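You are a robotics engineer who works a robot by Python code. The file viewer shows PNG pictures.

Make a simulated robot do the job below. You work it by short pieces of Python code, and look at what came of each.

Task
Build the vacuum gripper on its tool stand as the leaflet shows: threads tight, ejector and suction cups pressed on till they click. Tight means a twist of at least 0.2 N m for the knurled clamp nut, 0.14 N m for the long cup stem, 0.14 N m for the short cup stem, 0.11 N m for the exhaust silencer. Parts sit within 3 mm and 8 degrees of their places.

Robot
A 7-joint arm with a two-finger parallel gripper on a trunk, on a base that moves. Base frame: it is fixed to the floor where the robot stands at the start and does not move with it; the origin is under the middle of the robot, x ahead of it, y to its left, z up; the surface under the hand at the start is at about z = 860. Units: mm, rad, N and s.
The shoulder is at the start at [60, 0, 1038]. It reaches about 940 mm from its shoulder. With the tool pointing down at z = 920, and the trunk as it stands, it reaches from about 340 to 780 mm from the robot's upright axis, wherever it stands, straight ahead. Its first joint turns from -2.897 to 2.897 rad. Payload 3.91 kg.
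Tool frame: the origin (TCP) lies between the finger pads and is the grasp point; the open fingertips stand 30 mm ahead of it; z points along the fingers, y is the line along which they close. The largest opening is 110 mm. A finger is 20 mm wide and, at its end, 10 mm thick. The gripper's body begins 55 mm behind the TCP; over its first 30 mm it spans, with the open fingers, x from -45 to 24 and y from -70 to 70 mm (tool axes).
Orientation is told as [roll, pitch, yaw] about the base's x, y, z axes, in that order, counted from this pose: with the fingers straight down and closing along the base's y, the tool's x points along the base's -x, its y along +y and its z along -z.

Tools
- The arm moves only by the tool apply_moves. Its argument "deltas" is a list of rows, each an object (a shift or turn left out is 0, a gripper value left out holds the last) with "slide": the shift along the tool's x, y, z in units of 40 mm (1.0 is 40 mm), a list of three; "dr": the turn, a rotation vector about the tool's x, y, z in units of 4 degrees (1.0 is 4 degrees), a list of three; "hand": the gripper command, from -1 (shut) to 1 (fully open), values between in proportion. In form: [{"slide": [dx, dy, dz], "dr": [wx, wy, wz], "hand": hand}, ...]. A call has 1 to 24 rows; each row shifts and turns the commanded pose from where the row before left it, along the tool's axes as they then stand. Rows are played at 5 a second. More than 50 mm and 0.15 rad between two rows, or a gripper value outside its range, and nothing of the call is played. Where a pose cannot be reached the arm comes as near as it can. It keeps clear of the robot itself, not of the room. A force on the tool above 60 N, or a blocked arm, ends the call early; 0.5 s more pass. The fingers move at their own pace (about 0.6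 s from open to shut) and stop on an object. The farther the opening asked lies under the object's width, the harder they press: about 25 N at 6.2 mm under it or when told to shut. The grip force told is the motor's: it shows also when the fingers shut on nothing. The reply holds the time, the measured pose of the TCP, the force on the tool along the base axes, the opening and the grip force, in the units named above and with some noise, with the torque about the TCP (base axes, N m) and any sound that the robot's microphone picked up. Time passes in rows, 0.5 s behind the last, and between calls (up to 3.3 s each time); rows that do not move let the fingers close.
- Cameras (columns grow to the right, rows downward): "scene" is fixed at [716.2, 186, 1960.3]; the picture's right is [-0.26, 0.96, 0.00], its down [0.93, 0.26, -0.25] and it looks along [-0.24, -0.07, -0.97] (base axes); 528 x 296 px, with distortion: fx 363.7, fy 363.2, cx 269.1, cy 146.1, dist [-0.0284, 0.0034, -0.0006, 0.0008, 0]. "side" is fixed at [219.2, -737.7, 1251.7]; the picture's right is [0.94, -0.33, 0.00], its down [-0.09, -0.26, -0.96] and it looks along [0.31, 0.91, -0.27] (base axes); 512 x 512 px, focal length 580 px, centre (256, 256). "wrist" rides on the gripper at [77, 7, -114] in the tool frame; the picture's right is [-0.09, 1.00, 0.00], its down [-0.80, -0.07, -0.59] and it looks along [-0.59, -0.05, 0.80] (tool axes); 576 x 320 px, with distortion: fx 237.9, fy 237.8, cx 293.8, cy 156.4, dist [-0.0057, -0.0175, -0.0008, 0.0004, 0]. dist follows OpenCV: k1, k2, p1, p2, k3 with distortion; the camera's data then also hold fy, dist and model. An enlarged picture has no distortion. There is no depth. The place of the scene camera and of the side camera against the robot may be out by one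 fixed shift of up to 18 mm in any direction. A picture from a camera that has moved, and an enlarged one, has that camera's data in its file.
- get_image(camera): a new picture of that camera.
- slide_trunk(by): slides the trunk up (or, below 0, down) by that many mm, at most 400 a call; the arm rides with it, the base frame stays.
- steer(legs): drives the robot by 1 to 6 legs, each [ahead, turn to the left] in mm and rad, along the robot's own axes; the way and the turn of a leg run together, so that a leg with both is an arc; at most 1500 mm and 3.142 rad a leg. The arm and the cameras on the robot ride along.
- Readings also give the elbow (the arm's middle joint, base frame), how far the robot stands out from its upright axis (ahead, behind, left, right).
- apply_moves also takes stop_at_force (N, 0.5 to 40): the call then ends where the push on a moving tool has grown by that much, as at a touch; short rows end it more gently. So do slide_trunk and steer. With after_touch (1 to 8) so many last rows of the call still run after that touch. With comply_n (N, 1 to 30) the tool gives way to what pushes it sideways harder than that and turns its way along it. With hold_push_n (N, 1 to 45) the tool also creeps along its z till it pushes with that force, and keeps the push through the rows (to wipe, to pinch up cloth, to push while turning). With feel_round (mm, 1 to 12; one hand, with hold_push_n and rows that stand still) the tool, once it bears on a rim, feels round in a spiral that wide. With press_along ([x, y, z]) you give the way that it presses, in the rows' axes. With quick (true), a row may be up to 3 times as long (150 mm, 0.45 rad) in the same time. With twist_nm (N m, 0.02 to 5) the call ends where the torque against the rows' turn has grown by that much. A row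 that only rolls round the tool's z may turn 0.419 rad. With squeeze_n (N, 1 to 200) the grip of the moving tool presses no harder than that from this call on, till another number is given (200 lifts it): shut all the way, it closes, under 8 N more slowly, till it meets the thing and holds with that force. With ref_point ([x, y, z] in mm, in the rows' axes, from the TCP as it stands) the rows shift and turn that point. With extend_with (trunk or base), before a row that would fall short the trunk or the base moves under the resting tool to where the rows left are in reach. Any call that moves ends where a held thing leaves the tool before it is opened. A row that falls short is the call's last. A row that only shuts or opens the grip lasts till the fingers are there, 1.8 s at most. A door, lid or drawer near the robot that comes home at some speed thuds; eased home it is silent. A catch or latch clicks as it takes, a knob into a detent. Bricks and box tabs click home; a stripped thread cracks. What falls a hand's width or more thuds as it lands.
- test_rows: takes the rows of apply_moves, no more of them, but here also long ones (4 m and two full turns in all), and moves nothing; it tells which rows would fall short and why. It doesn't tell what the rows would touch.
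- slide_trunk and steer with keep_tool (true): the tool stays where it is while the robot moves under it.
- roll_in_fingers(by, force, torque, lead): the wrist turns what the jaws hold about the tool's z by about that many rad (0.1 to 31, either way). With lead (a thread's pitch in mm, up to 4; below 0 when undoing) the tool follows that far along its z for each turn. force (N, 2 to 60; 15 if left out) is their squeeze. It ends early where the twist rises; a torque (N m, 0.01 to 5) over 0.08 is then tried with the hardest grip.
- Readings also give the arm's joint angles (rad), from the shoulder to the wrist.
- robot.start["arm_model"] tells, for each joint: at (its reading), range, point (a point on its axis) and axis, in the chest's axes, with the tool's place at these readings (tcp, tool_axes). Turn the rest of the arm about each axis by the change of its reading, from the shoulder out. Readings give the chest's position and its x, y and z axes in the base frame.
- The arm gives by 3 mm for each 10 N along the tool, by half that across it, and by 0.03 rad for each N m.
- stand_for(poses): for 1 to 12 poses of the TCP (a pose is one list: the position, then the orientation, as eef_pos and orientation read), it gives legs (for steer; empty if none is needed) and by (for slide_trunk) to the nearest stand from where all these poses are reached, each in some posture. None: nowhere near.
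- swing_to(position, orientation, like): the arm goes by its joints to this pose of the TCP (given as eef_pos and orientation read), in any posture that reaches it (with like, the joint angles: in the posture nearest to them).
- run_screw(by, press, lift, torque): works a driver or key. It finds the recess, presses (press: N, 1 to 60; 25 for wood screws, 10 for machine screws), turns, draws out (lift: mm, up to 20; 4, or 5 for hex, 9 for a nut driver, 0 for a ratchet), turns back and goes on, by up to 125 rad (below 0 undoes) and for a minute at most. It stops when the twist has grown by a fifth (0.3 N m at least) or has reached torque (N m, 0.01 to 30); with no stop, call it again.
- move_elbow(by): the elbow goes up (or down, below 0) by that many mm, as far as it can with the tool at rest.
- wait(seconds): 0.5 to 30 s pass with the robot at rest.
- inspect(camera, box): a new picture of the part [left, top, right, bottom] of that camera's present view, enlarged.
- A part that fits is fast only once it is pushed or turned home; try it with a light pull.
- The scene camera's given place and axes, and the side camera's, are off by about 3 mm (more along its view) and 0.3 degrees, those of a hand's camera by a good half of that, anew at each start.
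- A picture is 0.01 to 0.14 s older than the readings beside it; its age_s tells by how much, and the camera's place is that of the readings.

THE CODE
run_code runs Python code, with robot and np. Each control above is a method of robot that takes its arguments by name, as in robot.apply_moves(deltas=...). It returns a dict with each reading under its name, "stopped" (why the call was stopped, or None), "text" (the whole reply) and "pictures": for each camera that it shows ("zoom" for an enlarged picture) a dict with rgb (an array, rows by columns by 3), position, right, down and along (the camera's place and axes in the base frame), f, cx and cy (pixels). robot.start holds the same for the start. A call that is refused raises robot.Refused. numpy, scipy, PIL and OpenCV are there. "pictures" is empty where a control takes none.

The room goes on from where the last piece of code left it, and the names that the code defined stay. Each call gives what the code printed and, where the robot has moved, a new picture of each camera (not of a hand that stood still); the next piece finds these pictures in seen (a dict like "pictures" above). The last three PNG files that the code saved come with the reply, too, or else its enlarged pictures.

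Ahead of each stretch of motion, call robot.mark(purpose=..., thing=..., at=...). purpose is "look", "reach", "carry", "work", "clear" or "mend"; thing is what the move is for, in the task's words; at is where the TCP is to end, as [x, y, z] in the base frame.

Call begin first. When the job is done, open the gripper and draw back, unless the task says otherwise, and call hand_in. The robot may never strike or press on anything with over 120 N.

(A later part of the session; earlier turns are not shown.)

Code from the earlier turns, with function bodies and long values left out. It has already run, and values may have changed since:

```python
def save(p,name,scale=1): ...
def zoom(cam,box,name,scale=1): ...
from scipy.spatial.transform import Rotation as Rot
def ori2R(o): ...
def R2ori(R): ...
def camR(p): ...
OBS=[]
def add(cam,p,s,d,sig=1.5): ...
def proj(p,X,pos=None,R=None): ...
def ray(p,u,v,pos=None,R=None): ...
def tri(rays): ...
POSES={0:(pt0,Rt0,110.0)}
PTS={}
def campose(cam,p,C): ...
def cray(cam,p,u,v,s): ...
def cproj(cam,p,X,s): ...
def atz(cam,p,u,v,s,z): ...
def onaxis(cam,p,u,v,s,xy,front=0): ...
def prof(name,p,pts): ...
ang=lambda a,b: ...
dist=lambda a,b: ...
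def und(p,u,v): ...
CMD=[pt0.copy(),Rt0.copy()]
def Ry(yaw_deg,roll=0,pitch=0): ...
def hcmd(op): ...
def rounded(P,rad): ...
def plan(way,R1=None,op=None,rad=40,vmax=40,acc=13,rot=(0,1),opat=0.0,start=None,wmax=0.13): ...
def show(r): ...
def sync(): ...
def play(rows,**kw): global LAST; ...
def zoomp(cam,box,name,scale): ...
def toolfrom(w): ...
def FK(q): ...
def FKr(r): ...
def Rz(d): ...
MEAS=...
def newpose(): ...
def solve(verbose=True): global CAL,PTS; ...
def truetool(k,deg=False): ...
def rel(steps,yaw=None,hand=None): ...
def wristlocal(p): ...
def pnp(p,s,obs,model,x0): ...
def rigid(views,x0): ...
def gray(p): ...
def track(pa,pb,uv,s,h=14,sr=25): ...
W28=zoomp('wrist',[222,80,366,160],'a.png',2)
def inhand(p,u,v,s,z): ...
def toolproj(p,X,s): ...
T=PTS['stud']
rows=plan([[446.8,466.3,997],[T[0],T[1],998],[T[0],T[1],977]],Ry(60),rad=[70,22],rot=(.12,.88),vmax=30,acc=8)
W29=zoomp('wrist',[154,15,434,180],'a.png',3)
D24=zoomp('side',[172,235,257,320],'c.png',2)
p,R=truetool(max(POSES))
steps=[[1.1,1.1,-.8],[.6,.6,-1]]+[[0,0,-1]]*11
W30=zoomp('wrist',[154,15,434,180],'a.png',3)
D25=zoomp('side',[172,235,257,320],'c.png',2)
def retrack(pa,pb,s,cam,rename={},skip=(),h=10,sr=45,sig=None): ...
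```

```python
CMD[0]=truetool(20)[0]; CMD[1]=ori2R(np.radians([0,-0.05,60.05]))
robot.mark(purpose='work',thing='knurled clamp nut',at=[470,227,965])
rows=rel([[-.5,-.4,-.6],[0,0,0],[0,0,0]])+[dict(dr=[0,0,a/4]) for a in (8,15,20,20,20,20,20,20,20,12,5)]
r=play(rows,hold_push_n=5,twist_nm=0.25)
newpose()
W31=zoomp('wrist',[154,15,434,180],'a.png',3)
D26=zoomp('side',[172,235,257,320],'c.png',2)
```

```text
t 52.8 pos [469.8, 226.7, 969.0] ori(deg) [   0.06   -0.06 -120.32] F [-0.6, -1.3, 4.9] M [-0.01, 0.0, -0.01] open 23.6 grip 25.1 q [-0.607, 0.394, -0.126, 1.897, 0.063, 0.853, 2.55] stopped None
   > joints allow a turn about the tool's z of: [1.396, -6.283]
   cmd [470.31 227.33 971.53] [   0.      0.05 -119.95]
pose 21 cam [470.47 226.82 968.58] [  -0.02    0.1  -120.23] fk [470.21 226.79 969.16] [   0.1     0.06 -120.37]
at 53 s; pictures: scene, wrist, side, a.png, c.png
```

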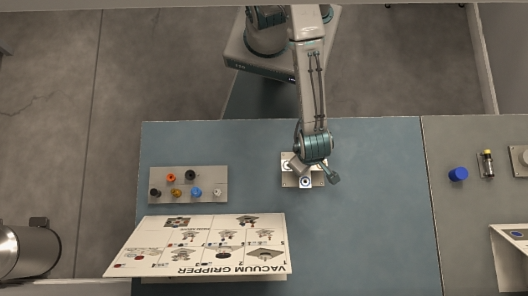

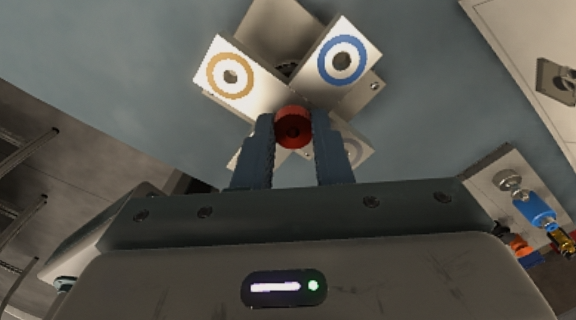

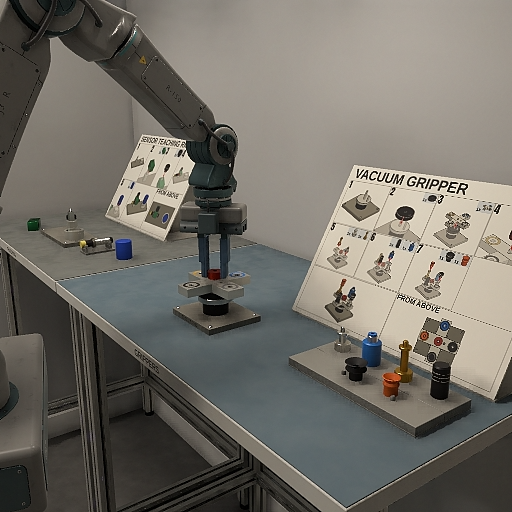

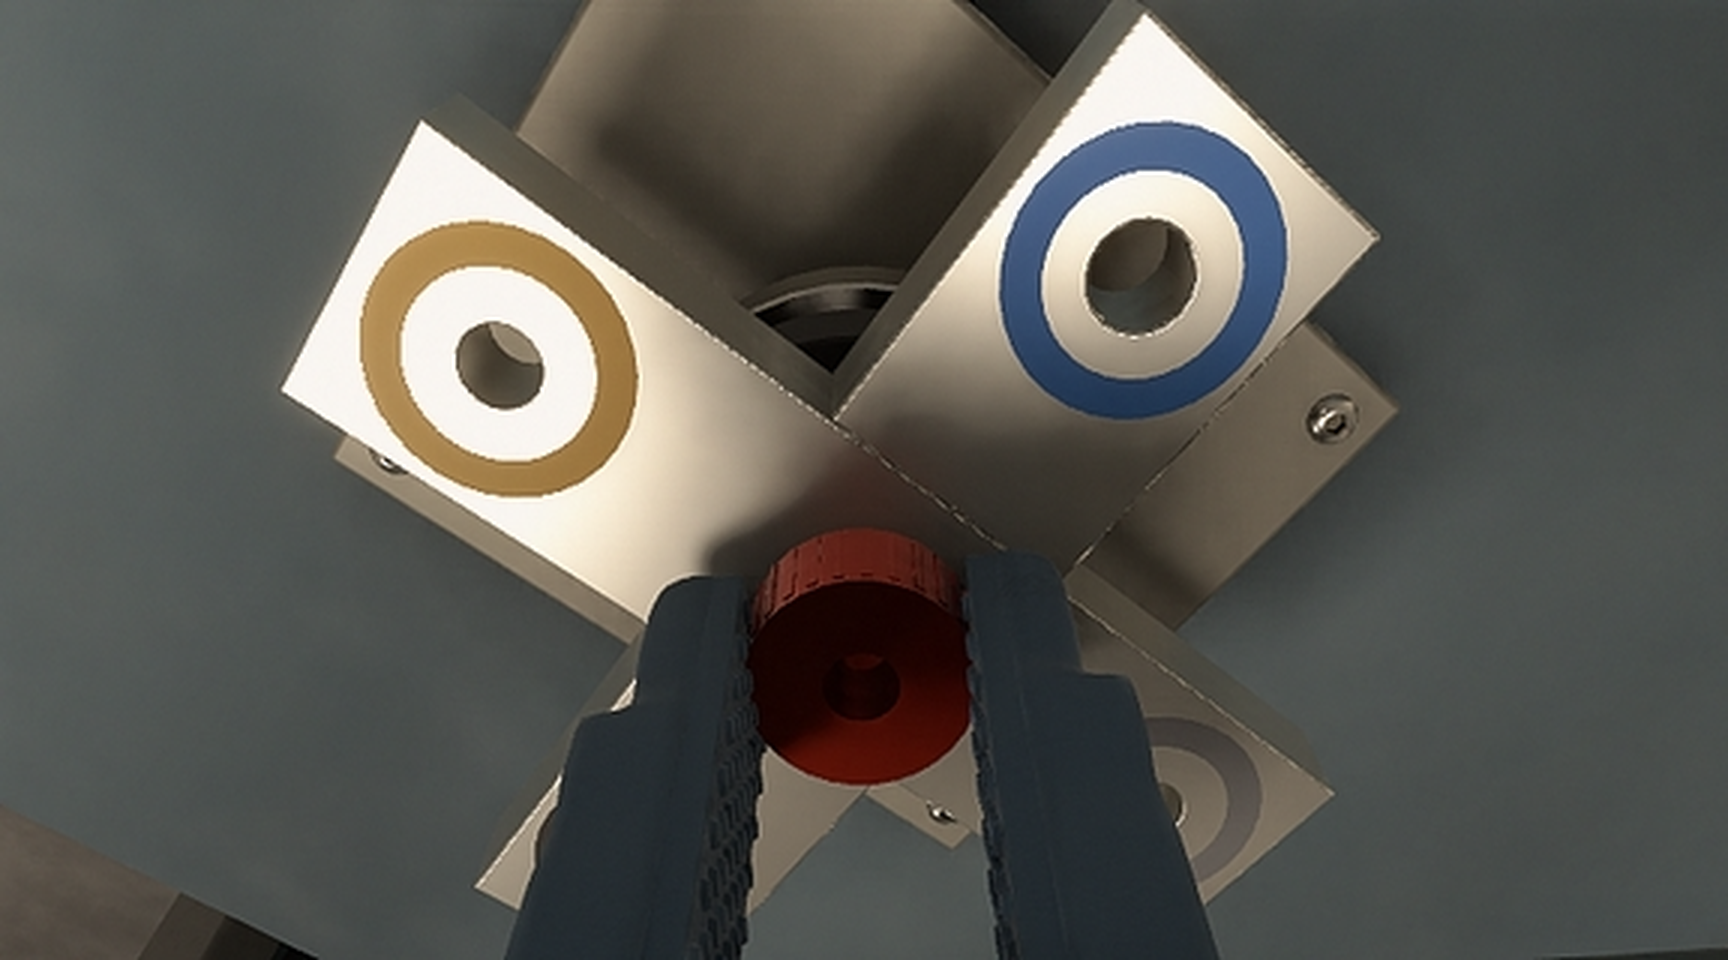

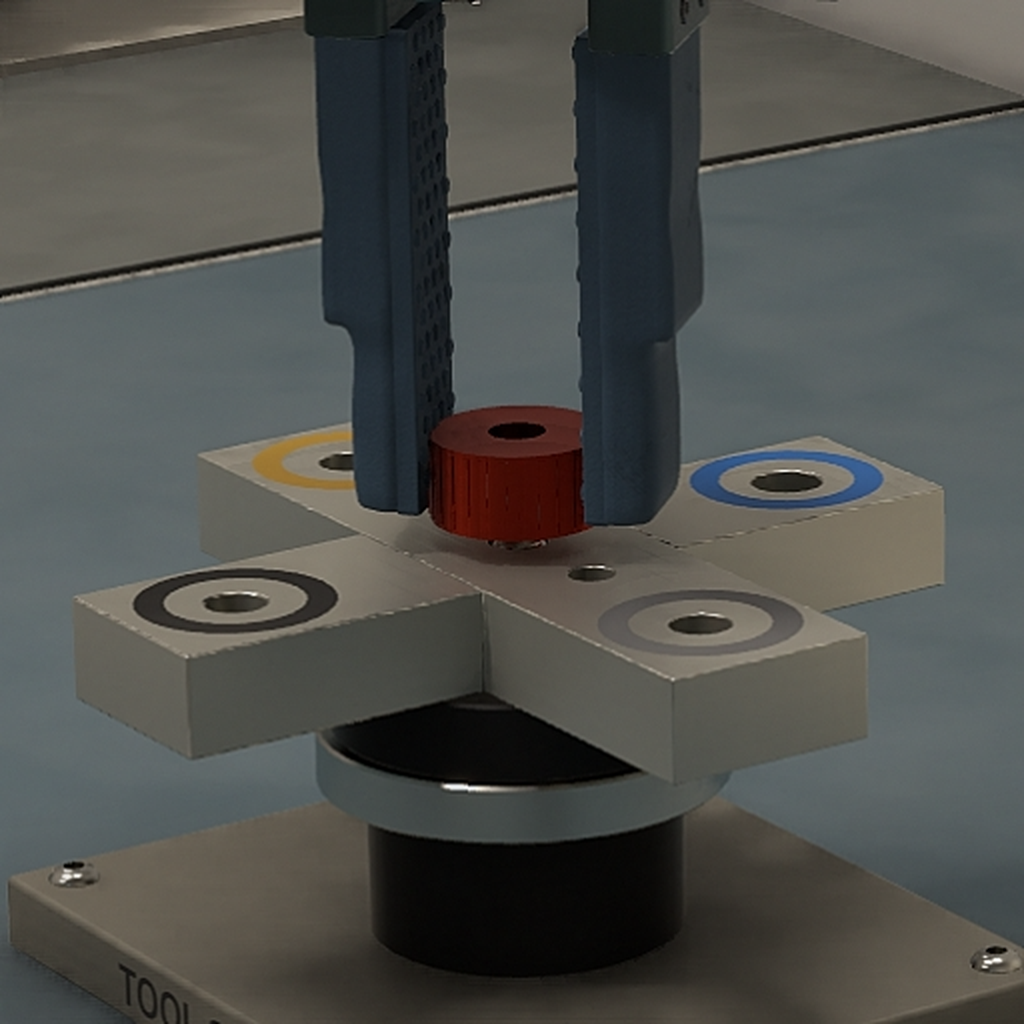

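```python
add('wrist',W31,3,dict(pGold=(500,365),pBlue=(1141,277),m5=(282,388),m6=(421,121),m7=(1145,13),m8=(1380,237),m1=(1335,794),m4=(475,886),stB=(334,456),stD=(1399,409),stA=(953,850),nut4=(862,686)),1.5)
add('side',D26,2,dict(nut4=(517,429.5)))
solve(['stud','nut4'])
rows=[dict(hand=hcmd(35))]+[dict(dr=[0,0,-a/4],slide=[0,0,0]) for a in (10,20,23,23,23,23,18,10)]
for i in (1,8): rows[i]=dict(dr=[0,0,-8/4],slide=[0,0,-1.25/40])
r=play(rows)
r=robot.roll_in_fingers(by=6.28,force=18,torque=0.3,lead=1.5); LAST=r; show(r); sync()
newpose()
D27=zoomp('side',[172,235,257,320],'c.png',2)
```

```text
cost 90.6 507 [ 0.18  0.49  1.11 -1.83  4.44  0.27 -0.25  0.91 -0.05]
bad wrist 1 F-+ [-0.23 -2.84]
stud [469.92 226.95 940.9 ]
nut4 [470.17 227.14 950.09]
tool 21 [469.86 226.8  968.95] [   0.04    0.07 -120.32]
t 55.1 pos [470.4, 227.0, 969.5] ori(deg) [ 0.   -0.17 25.9 ] F [-0.4, 0.1, -0.4] M [0.0, -0.01, -0.02] open 34.9 grip 0.1 q [-0.188, 0.415, 0.391, 1.895, -0.202, 0.867, 0.229] stopped None
   > joints allow a turn about the tool's z of: [3.84, -4.014]
   cmd [469.8 226.7 971.5] [-0.08  0.02 25.68]
t 68.0 pos [469.0, 227.0, 969.0] ori(deg) [   0.06    0.06 -154.07] F [-0.7, 0.6, -0.9] M [-0.03, -0.01, 0.01] open 38.6 grip 0.1 q [-1.103, 0.496, -0.763, 1.901, 0.429, 0.913, 2.82] stopped None
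   > mean force: [-0.21, -0.46, -0.18]
   > fingers rolled: 6.283
   > strokes: 3
pose 22 cam [468.58 227.95 968.12] [   0.07    0.22 -154.04] fk [469.25 226.81 968.62] [   0.01    0.07 -154.03]
at 68 s; pictures: scene, wrist, side, c.png
```

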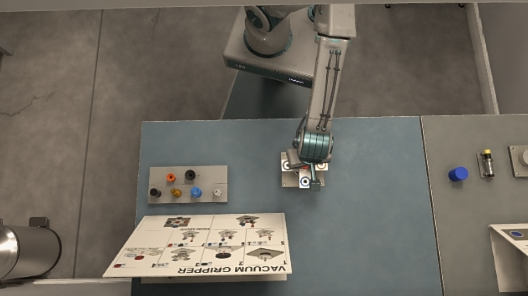

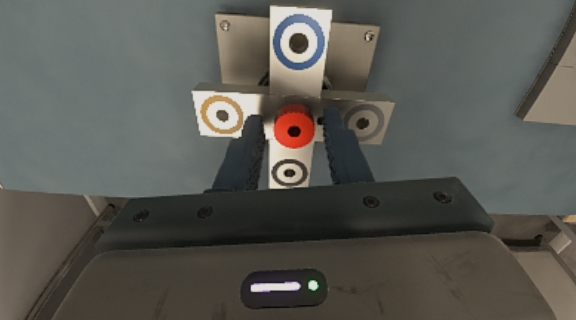

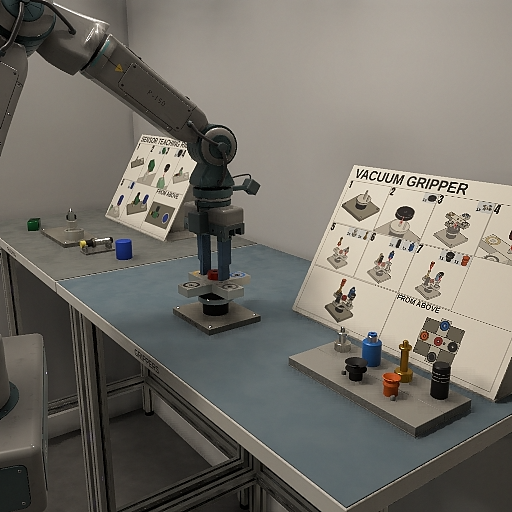

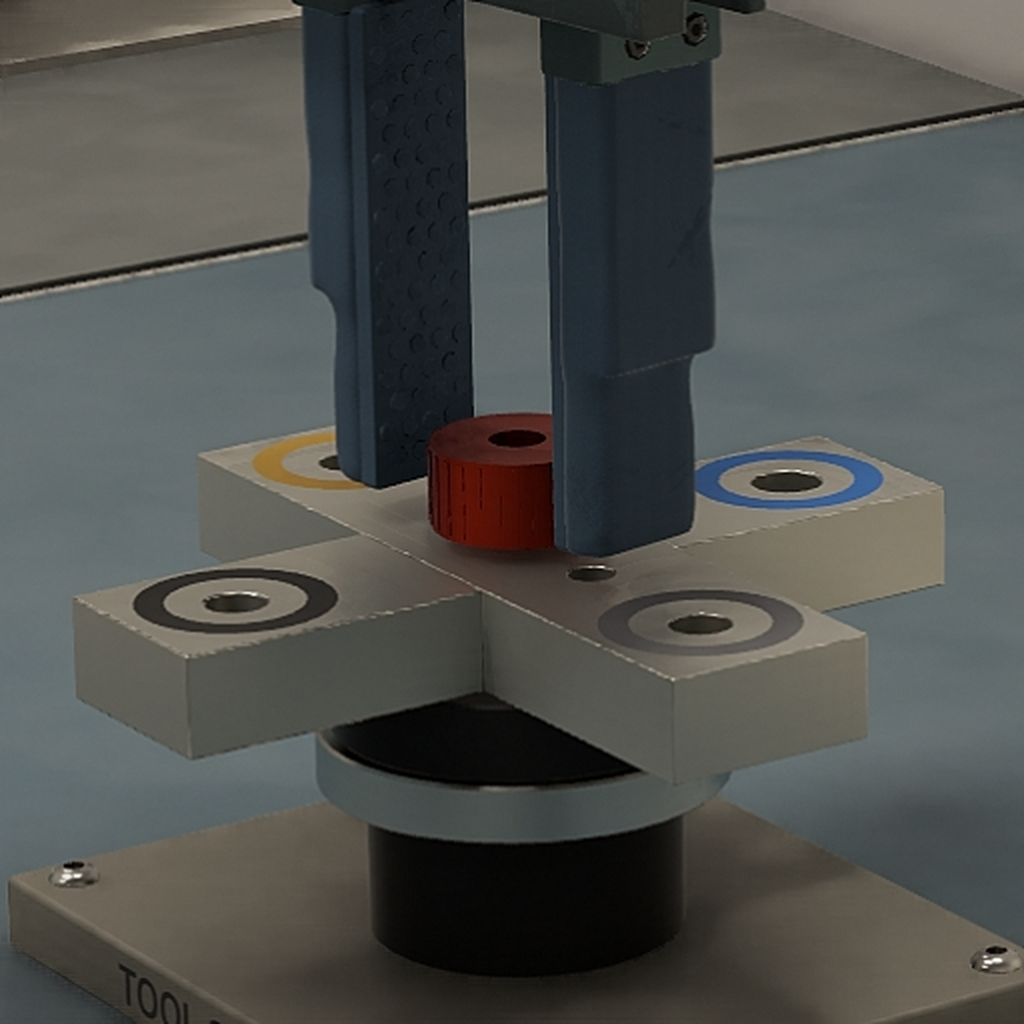

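```python
r=robot.roll_in_fingers(by=19,force=18,torque=0.3,lead=1.25); LAST=r; show(r); sync(); print(r['elbow'])
newpose()
D28=zoomp('side',[172,235,257,320],'c.png',2)
print(cproj('side',D28,np.r_[PTS['stud'][:2],945.9],2))
```

```text
t 114.1 pos [470.2, 225.8, 963.9] ori(deg) [  -0.46   -0.34 -124.05] F [-0.4, 0.1, -0.4] M [-0.01, 0.0, -0.03] open 37.8 grip 0.1 q [-1.072, 0.501, -0.726, 1.895, 0.417, 0.911, 2.306] stopped the twist at the wrist rose to the torque asked for
   > mean force: [0.16, -0.03, -0.05]
   > fingers rolled: 15.638
   > strokes: 8
   > stopped: the twist at the wrist rose to the torque asked for
[181.0, 170.3, 1359.7]
pose 23 cam [469.54 226.05 964.01] [  -0.35   -0.33 -124.01] fk [470.33 226.97 963.75] [  -0.32   -0.39 -123.96]
[516.97 456.84]
at 114 s; pictures: scene, wrist, side, c.png
```

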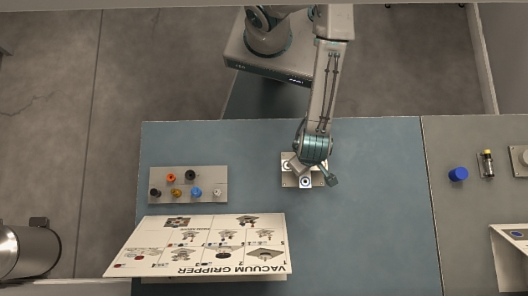

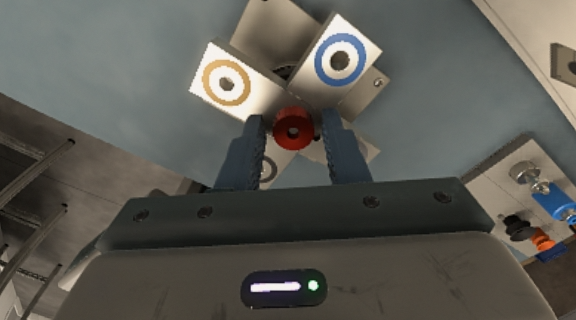

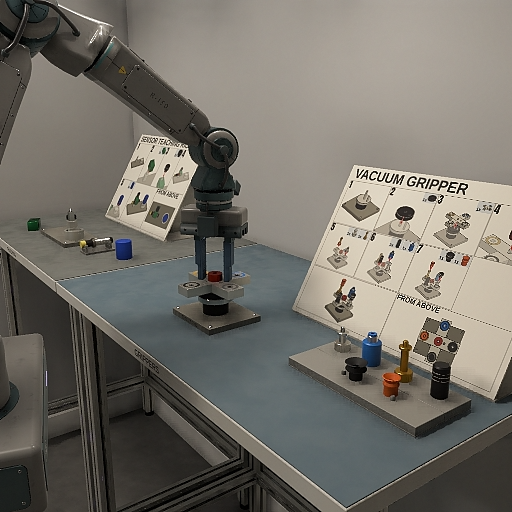

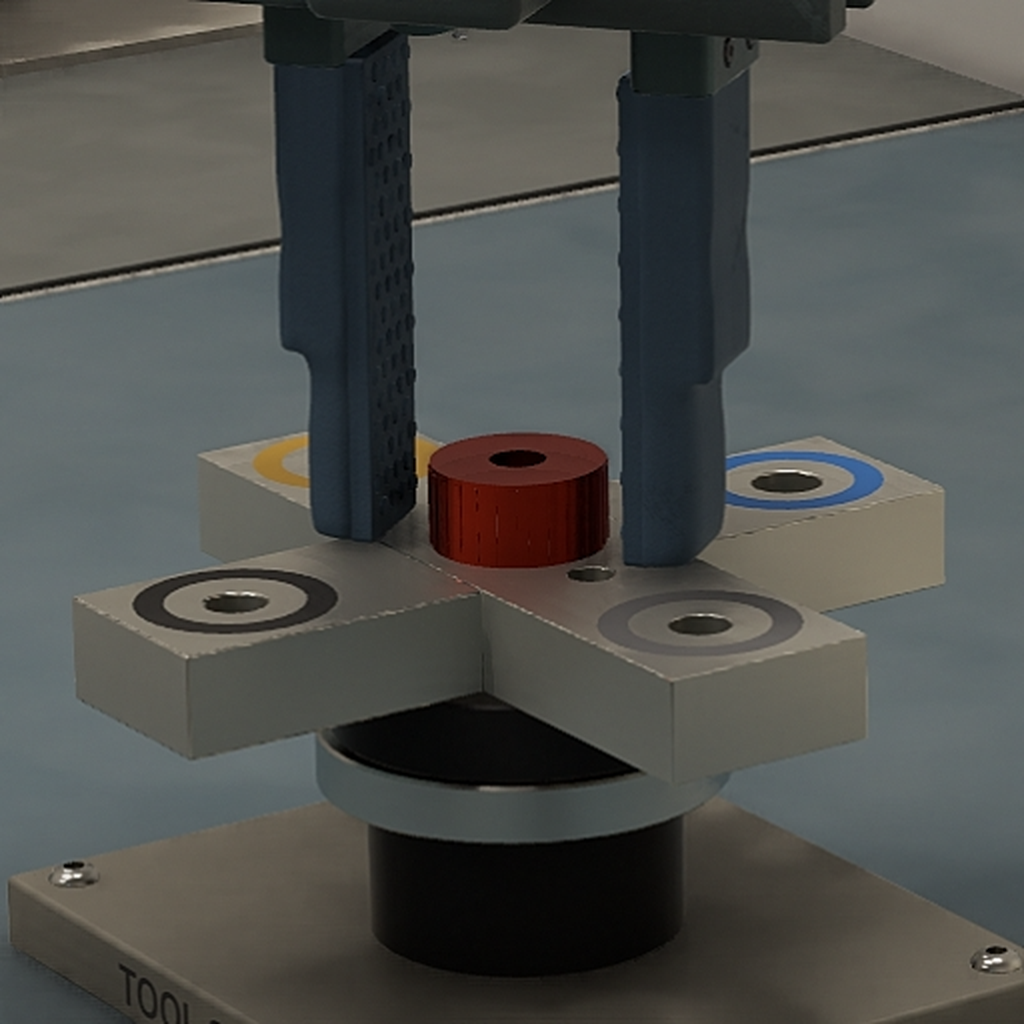

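```python
def plan2(way,R1=None,op=None,rad=40,vmax=36,acc=11,opat=0.0,wmax=0.145,r0=0.0,r1=1.0):
    # rotation runs between path fractions r0 and r1, evenly in time with soft ends
    p0,Ra=CMD; R1=Ra if R1 is None else R1
    C=rounded([p0]+list(way),rad); s=np.r_[0,np.cumsum(np.linalg.norm(np.diff(C,axis=0),axis=1))]; L=s[-1]
    w=Rot.from_matrix(Ra.T@R1).as_rotvec()
    for n in range(2,60):
        k=np.arange(n)+.5; v=np.minimum(np.minimum(k,n-k)*acc,vmax)
        if v.sum()<L: continue
        f=np.cumsum(v)/v.sum(); idx=np.where((np.r_[0,f[:-1]]>=r0)&(f<=r1+1e-9))[0]
        if len(idx)<2: continue
        g=np.zeros(n); g[idx]=1; g[idx[0]]=g[idx[-1]]=.5; g/=g.sum()
        if g.max()*np.linalg.norm(w)<=wmax: break
    rows=[];p=p0.copy();R=Ra.copy()
    for fi,gi in zip(f,np.cumsum(g)):
        q=np.array([np.interp(fi*L,s,C[:,j]) for j in range(3)]); Rn=Ra@Rot.from_rotvec(w*gi).as_matrix()
        row=dict(slide=(R.T@(q-p)/40).tolist(),dr=(np.degrees(Rot.from_matrix(R.T@Rn).as_rotvec())/4).tolist())
        if op is not None and fi>=opat: row['hand']=hcmd(op)
        rows.append(row);p,R=q,Rn
    return rows
def syncavg():
    k=max(POSES); L=[POSES[k][:2]]+MEAS[k]
    CMD[0]=np.mean([l[0] for l in L],0); CMD[1]=Rot.from_matrix(np.array([l[1] for l in L])).mean().as_matrix()
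syncavg()
c=PTS['lng']; print(c)
rows=plan2([[CMD[0][0],CMD[0][1],1020],[c[0],c[1],1015],[c[0],c[1],930]],Ry(-15),op=42,opat=.3,rad=[36,45],r0=.02,r1=.97)
print(len(rows),robot.test_rows(deltas=rows)['text'])
robot.mark(purpose='reach',thing='long cup stem',at=[c[0],c[1],906.5])
r=play(rows+[{}])
newpose()
W32=zoomp('wrist',[154,15,434,190],'a.png',3)
D29=zoomp('side',[362,318,447,403],'c.png',2)
for n in ('lng','ej','sil','bcup','ocup','peg1','peg2'): print(n,cproj('wrist',W32,PTS[n],3))
```

```text
[ 646.37 -115.93  931.3 ]
19 every row is in reach
t 118.2 pos [646.2, -114.2, 928.0] ori(deg) [  0.     0.11 -15.07] F [-1.0, -0.5, -1.2] M [0.01, 0.01, 0.01] open 41.9 grip 0.1 q [-0.023, 0.766, -0.346, 1.407, 0.279, 1.019, -0.119] stopped None
   > joints allow a turn about the tool's z of: [3.491, -3.665]
   cmd [ 646.37 -115.93  930.  ] [  0.   0. -15.]
pose 24 cam [ 646.95 -113.24  928.86] [  0.07   0.18 -15.07] fk [ 647.21 -113.17  929.37] [ -0.05   0.12 -14.99]
lng [835.44 757.05]
ej [1332.29  384.94]
sil [471.06 932.56]
bcup [835.89  -3.01]
ocup [461.62 404.49]
peg1 [ 967.46 -195.11]
peg2 [376.72 346.24]
at 118 s; pictures: scene, wrist, side, a.png, c.png
```

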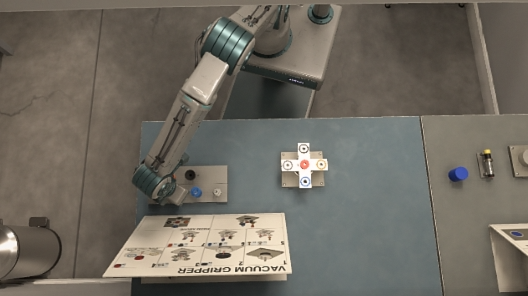

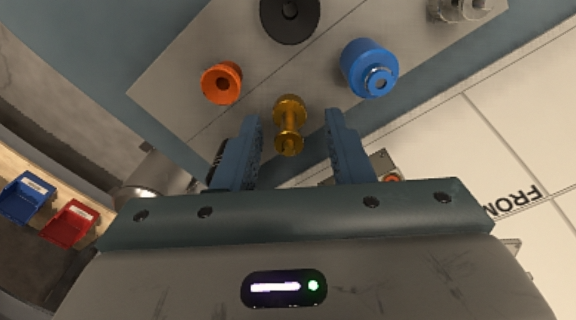

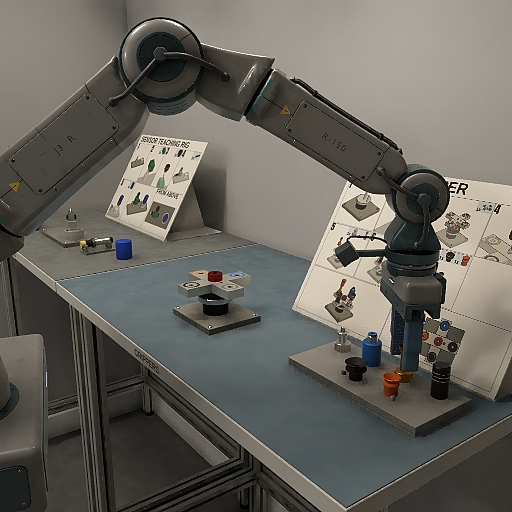

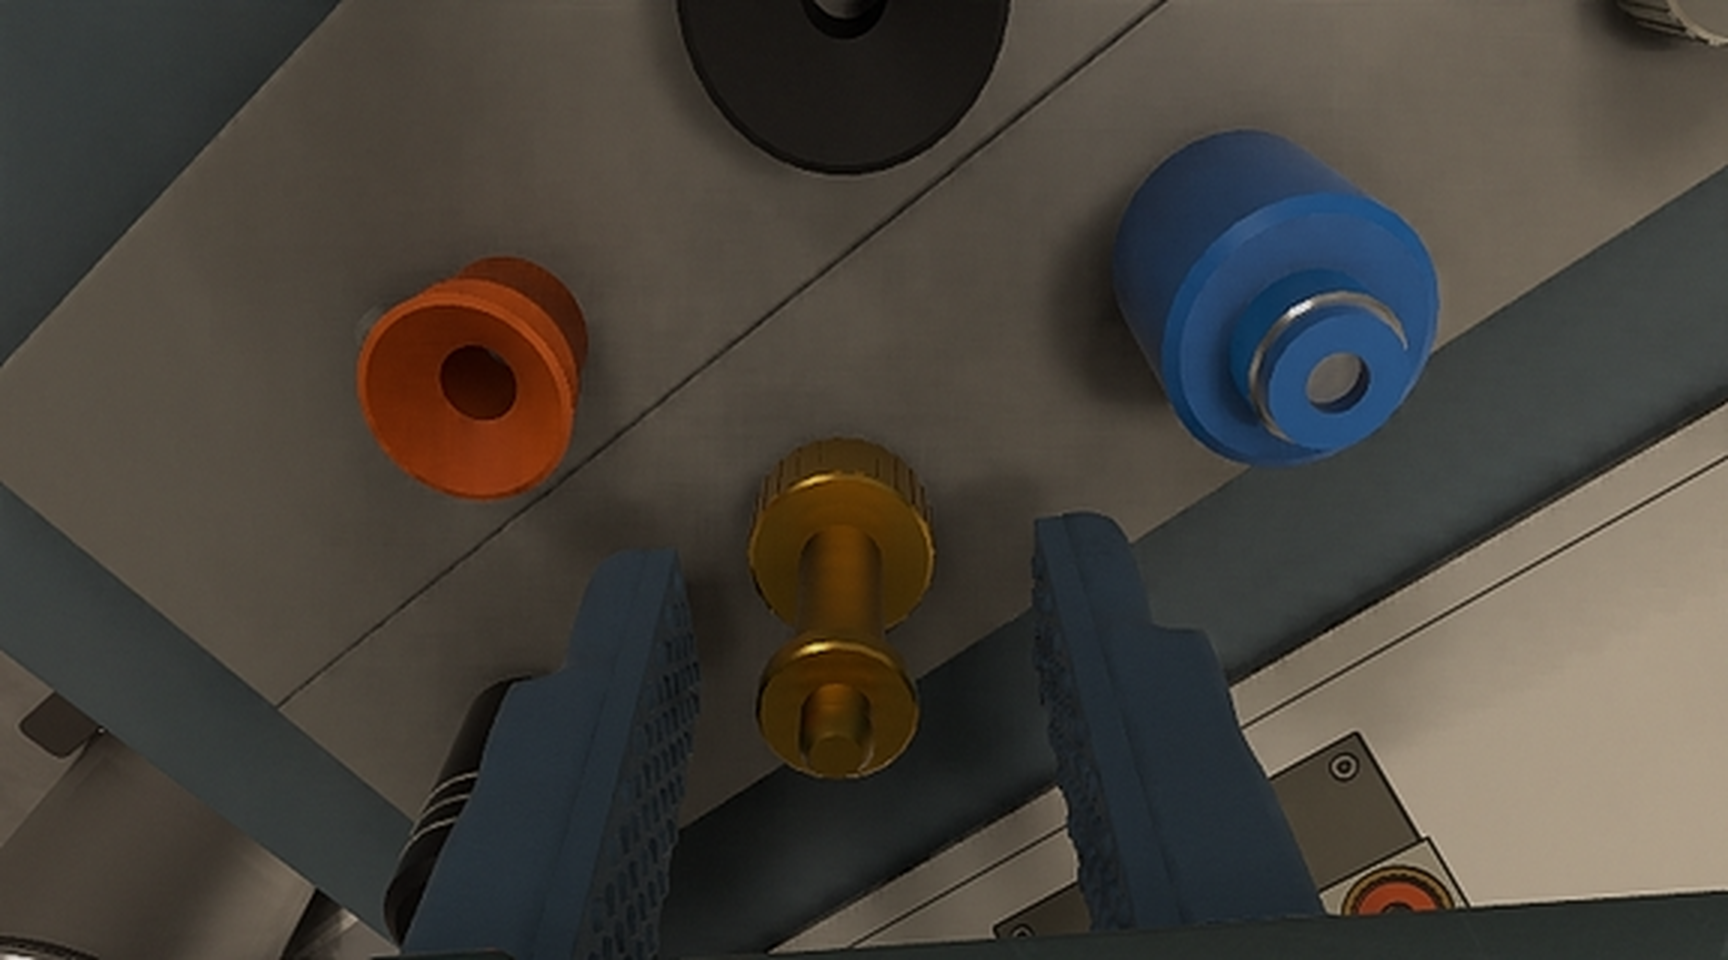

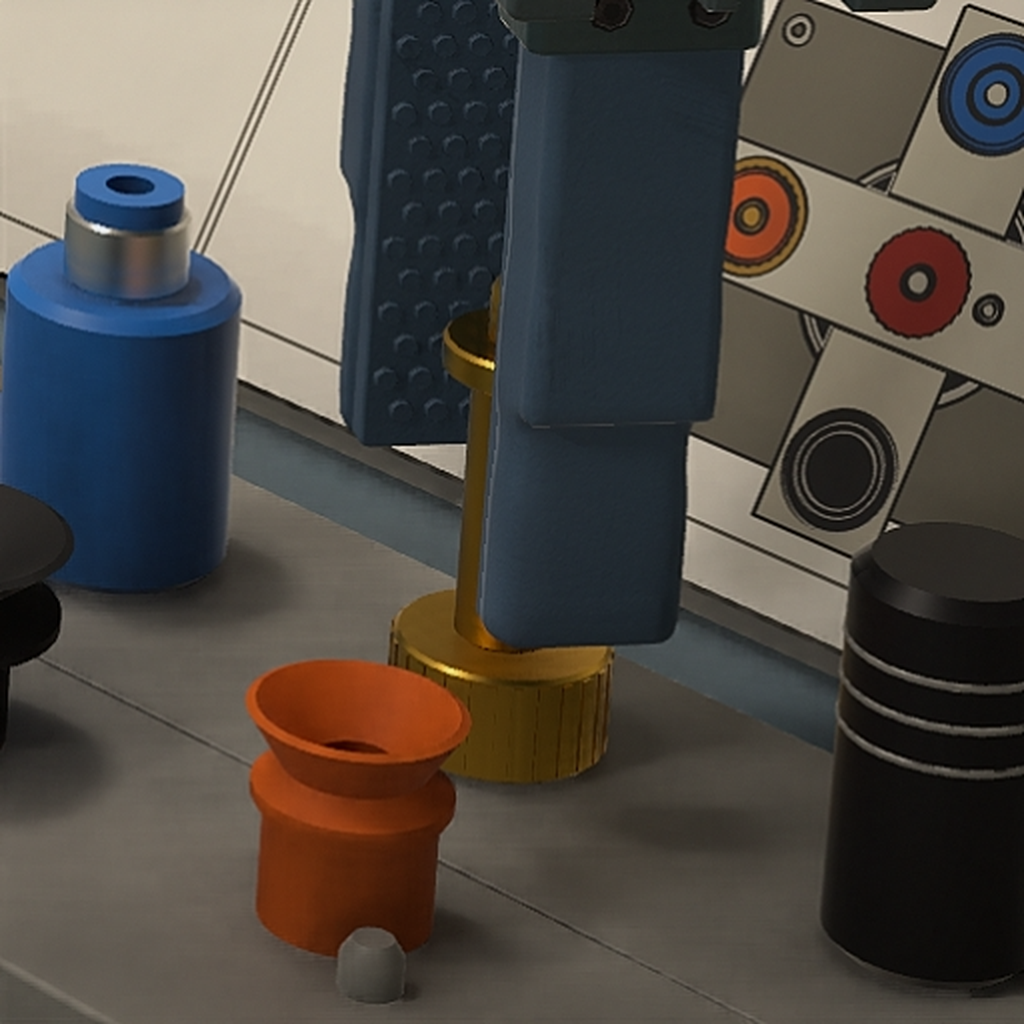

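```python
add('wrist',W32,3,dict(lng=(836,752),ej=(1337,382)),1.5)
add('wrist',W32,3,dict(ocup=(466,397)),3)
add('side',D29,2,{'F++':(362,446)},3)
add('wrist',W32,3,{'F+-':(678,550),'F++':(1035,519)},2.5)
solve(['lng','ej','rk1','stud'])
p,R=truetool(max(POSES)); d=PTS['lng']-p; print(d)
assert np.abs(d[:2]).max()<4
CMD[0]=p.copy(); CMD[1]=Ry(-15)
c=PTS['lng']; tx=p+0.85*d
r=play(plan([[tx[0],tx[1],906.2]],vmax=10,acc=5)+[dict(hand=-1),{}])
newpose()
W33=zoomp('wrist',[154,15,434,190],'a.png',3)
D30=zoomp('side',[362,318,447,403],'c.png',2)
print(toolproj(W33,[0,0,-25],3))
```

```text
cost 95.7 531 [ 0.15  0.5   1.14 -1.83  4.51  0.47 -0.25  0.89 -0.05]
bad wrist 1 F-+ [-0.26 -2.88]
stud [469.89 226.94 940.9 ]
lng [ 646.09 -115.94  931.25]
ej [628.45 -58.92 921.7 ]
rk1 [ 592.35 -225.73  873.46]
tool 24 [ 647.08 -113.56  928.88] [ -0.01   0.14 -15.02]
[-0.99 -2.38  2.38]
t 120.1 pos [647.3, -117.1, 906.2] ori(deg) [  0.     0.   -15.13] F [0.1, 0.0, -0.1] M [0.0, -0.01, -0.01] open 23.0 grip 24.7 q [-0.014, 0.794, -0.335, 1.422, 0.288, 0.972, -0.129] stopped None
   > mean force: [-0.21, 0.0, 0.34]
   > joints allow a turn about the tool's z of: [3.491, -3.665]
   cmd [ 646.24 -115.59  906.2 ] [  0.   0. -15.]
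pose 25 cam [ 647.   -115.87  906.43] [ -0.07   0.07 -15.07] fk [ 647.64 -115.12  907.48] [  0.    -0.11 -14.97]
[861.44 897.74]
at 120 s; pictures: scene, wrist, side, a.png, c.png
```

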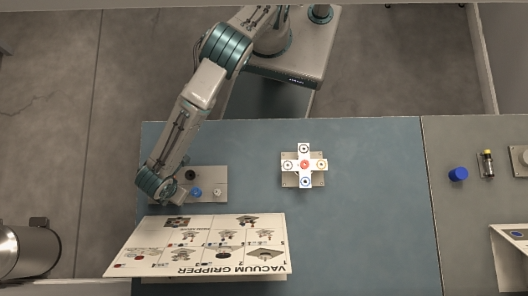

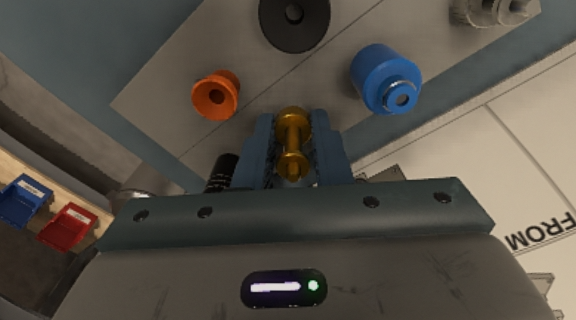

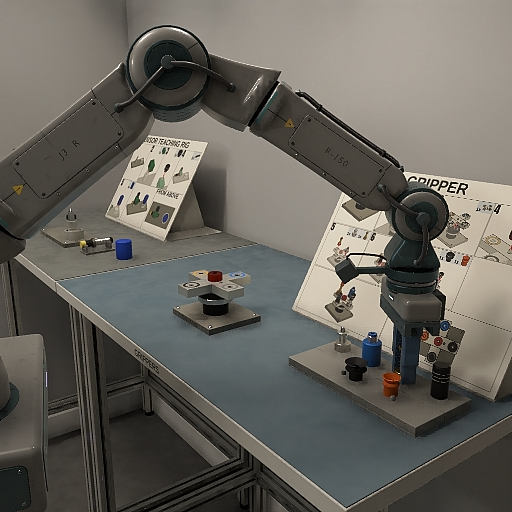

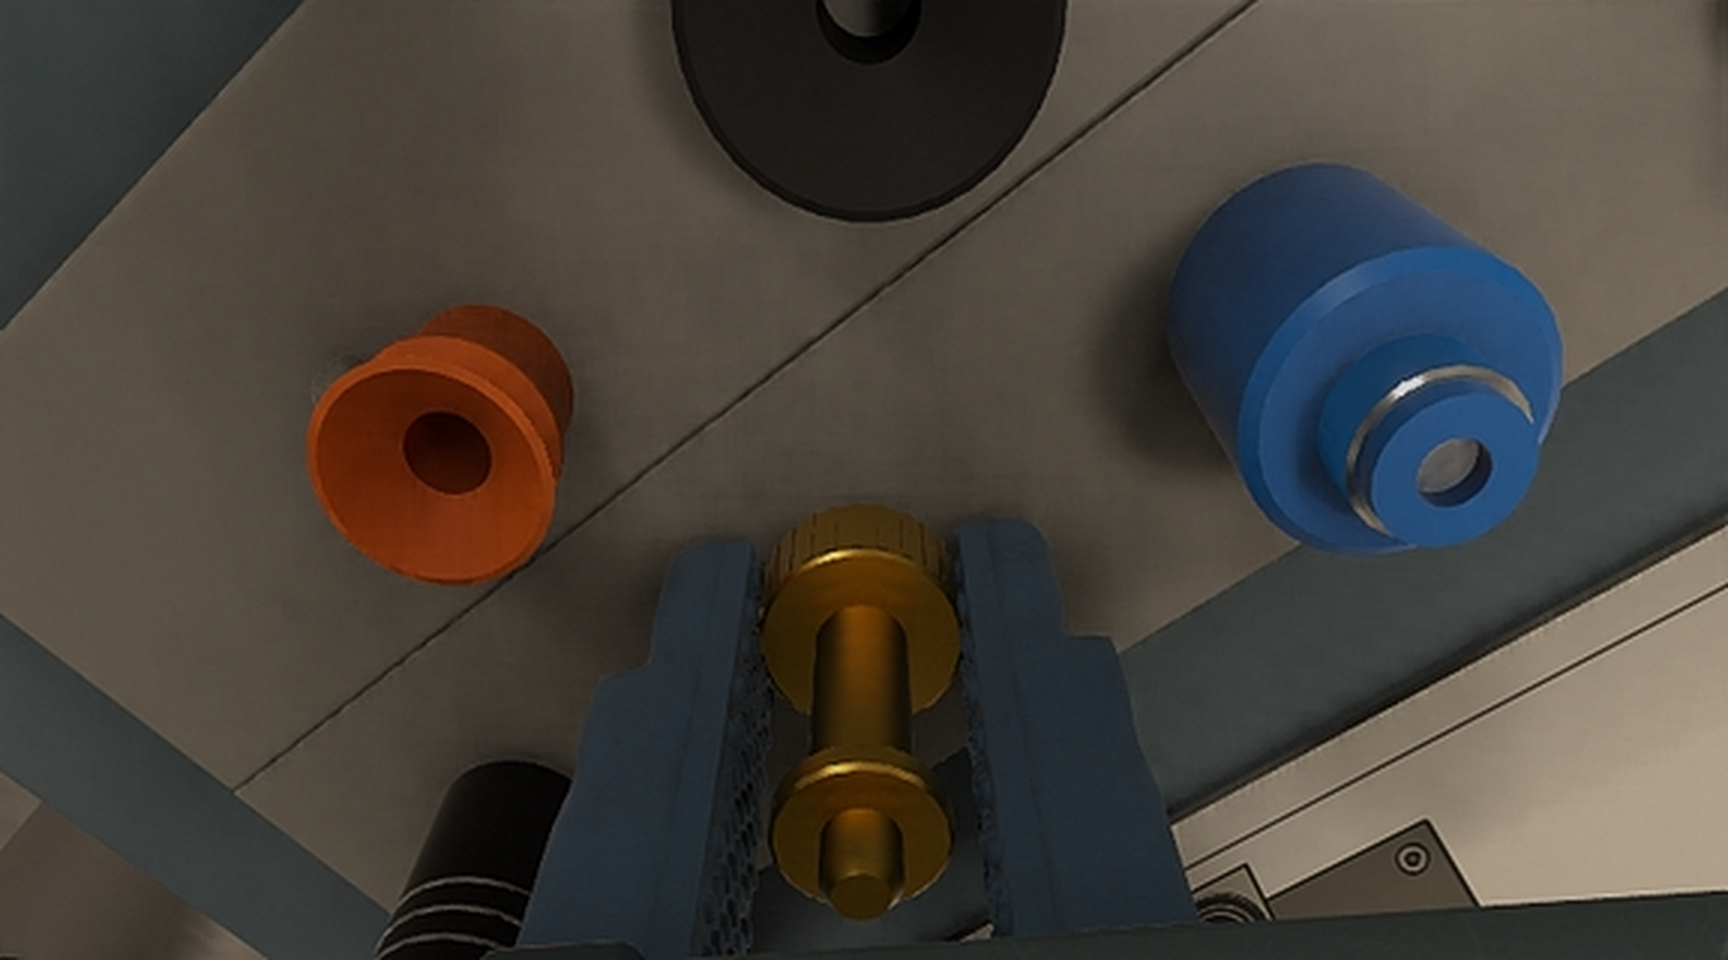

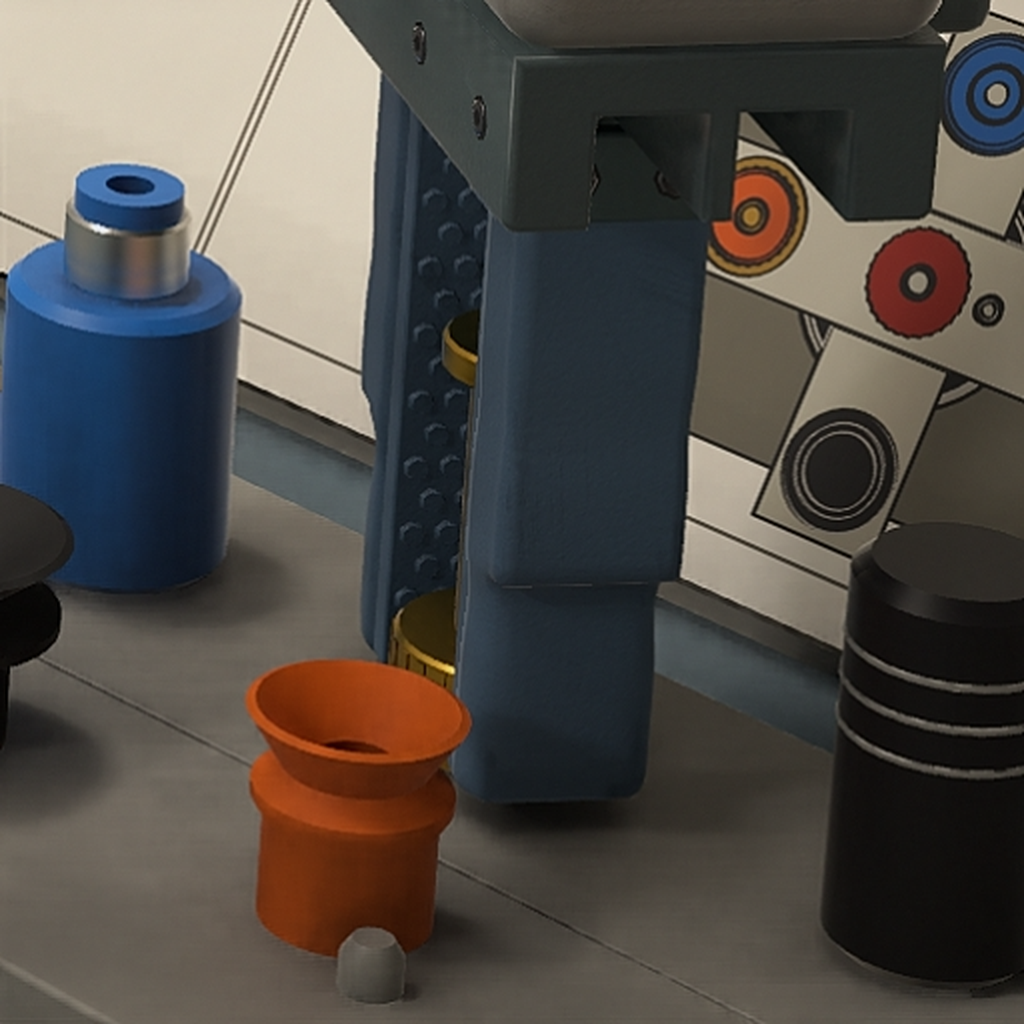

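```python
print(inhand(W33,861,895,3,-24.6))
CMD[0]=np.array([646.0,-115.8,906.6])
T=PTS['pGold']
robot.mark(purpose='carry',thing='long cup stem',at=[T[0],T[1],971])
rows=plan2([[CMD[0][0],CMD[0][1],1012],[T[0],T[1],1012],[T[0],T[1],982]],Ry(65),rad=[55,28],vmax=32,acc=7,r0=.04,r1=.96)
print(len(rows),robot.test_rows(deltas=rows)['text'])
r=play(rows+[{}])
newpose()
W34=zoomp('wrist',[154,15,434,190],'a.png',3)
D31=zoomp('side',[160,215,245,300],'c.png',2)
for n in ('pGold','pGrey','pBlack','pBlue','m5','m6'): print(n,cproj('wrist',W34,PTS[n],3))
```

```text
[ -0.02  -0.04 -24.6 ]
22 every row is in reach
t 124.8 pos [455.6, 274.0, 984.4] ori(deg) [ 0.06  0.06 64.97] F [-0.9, -0.2, -0.7] M [-0.02, 0.0, 0.01] open 23.0 grip 24.9 q [-0.571, 0.396, 0.04, 1.838, -0.019, 0.909, -0.513] stopped None
   > joints allow a turn about the tool's z of: [4.363, -3.316]
   cmd [455.57 274.38 982.  ] [ 0.  0. 65.]
pose 26 cam [454.98 273.16 983.76] [ 0.07  0.19 64.93] fk [455.05 272.23 983.38] [ 0.05  0.05 64.9 ]
pGold [861.63 541.02]
pGrey [197.74 -18.96]
pBlack [835.4  -48.56]
pBlue [368.85 559.82]
m5 [1037.72  538.35]
m6 [873.7  687.73]
at 125 s; pictures: scene, wrist, side, a.png, c.png
```

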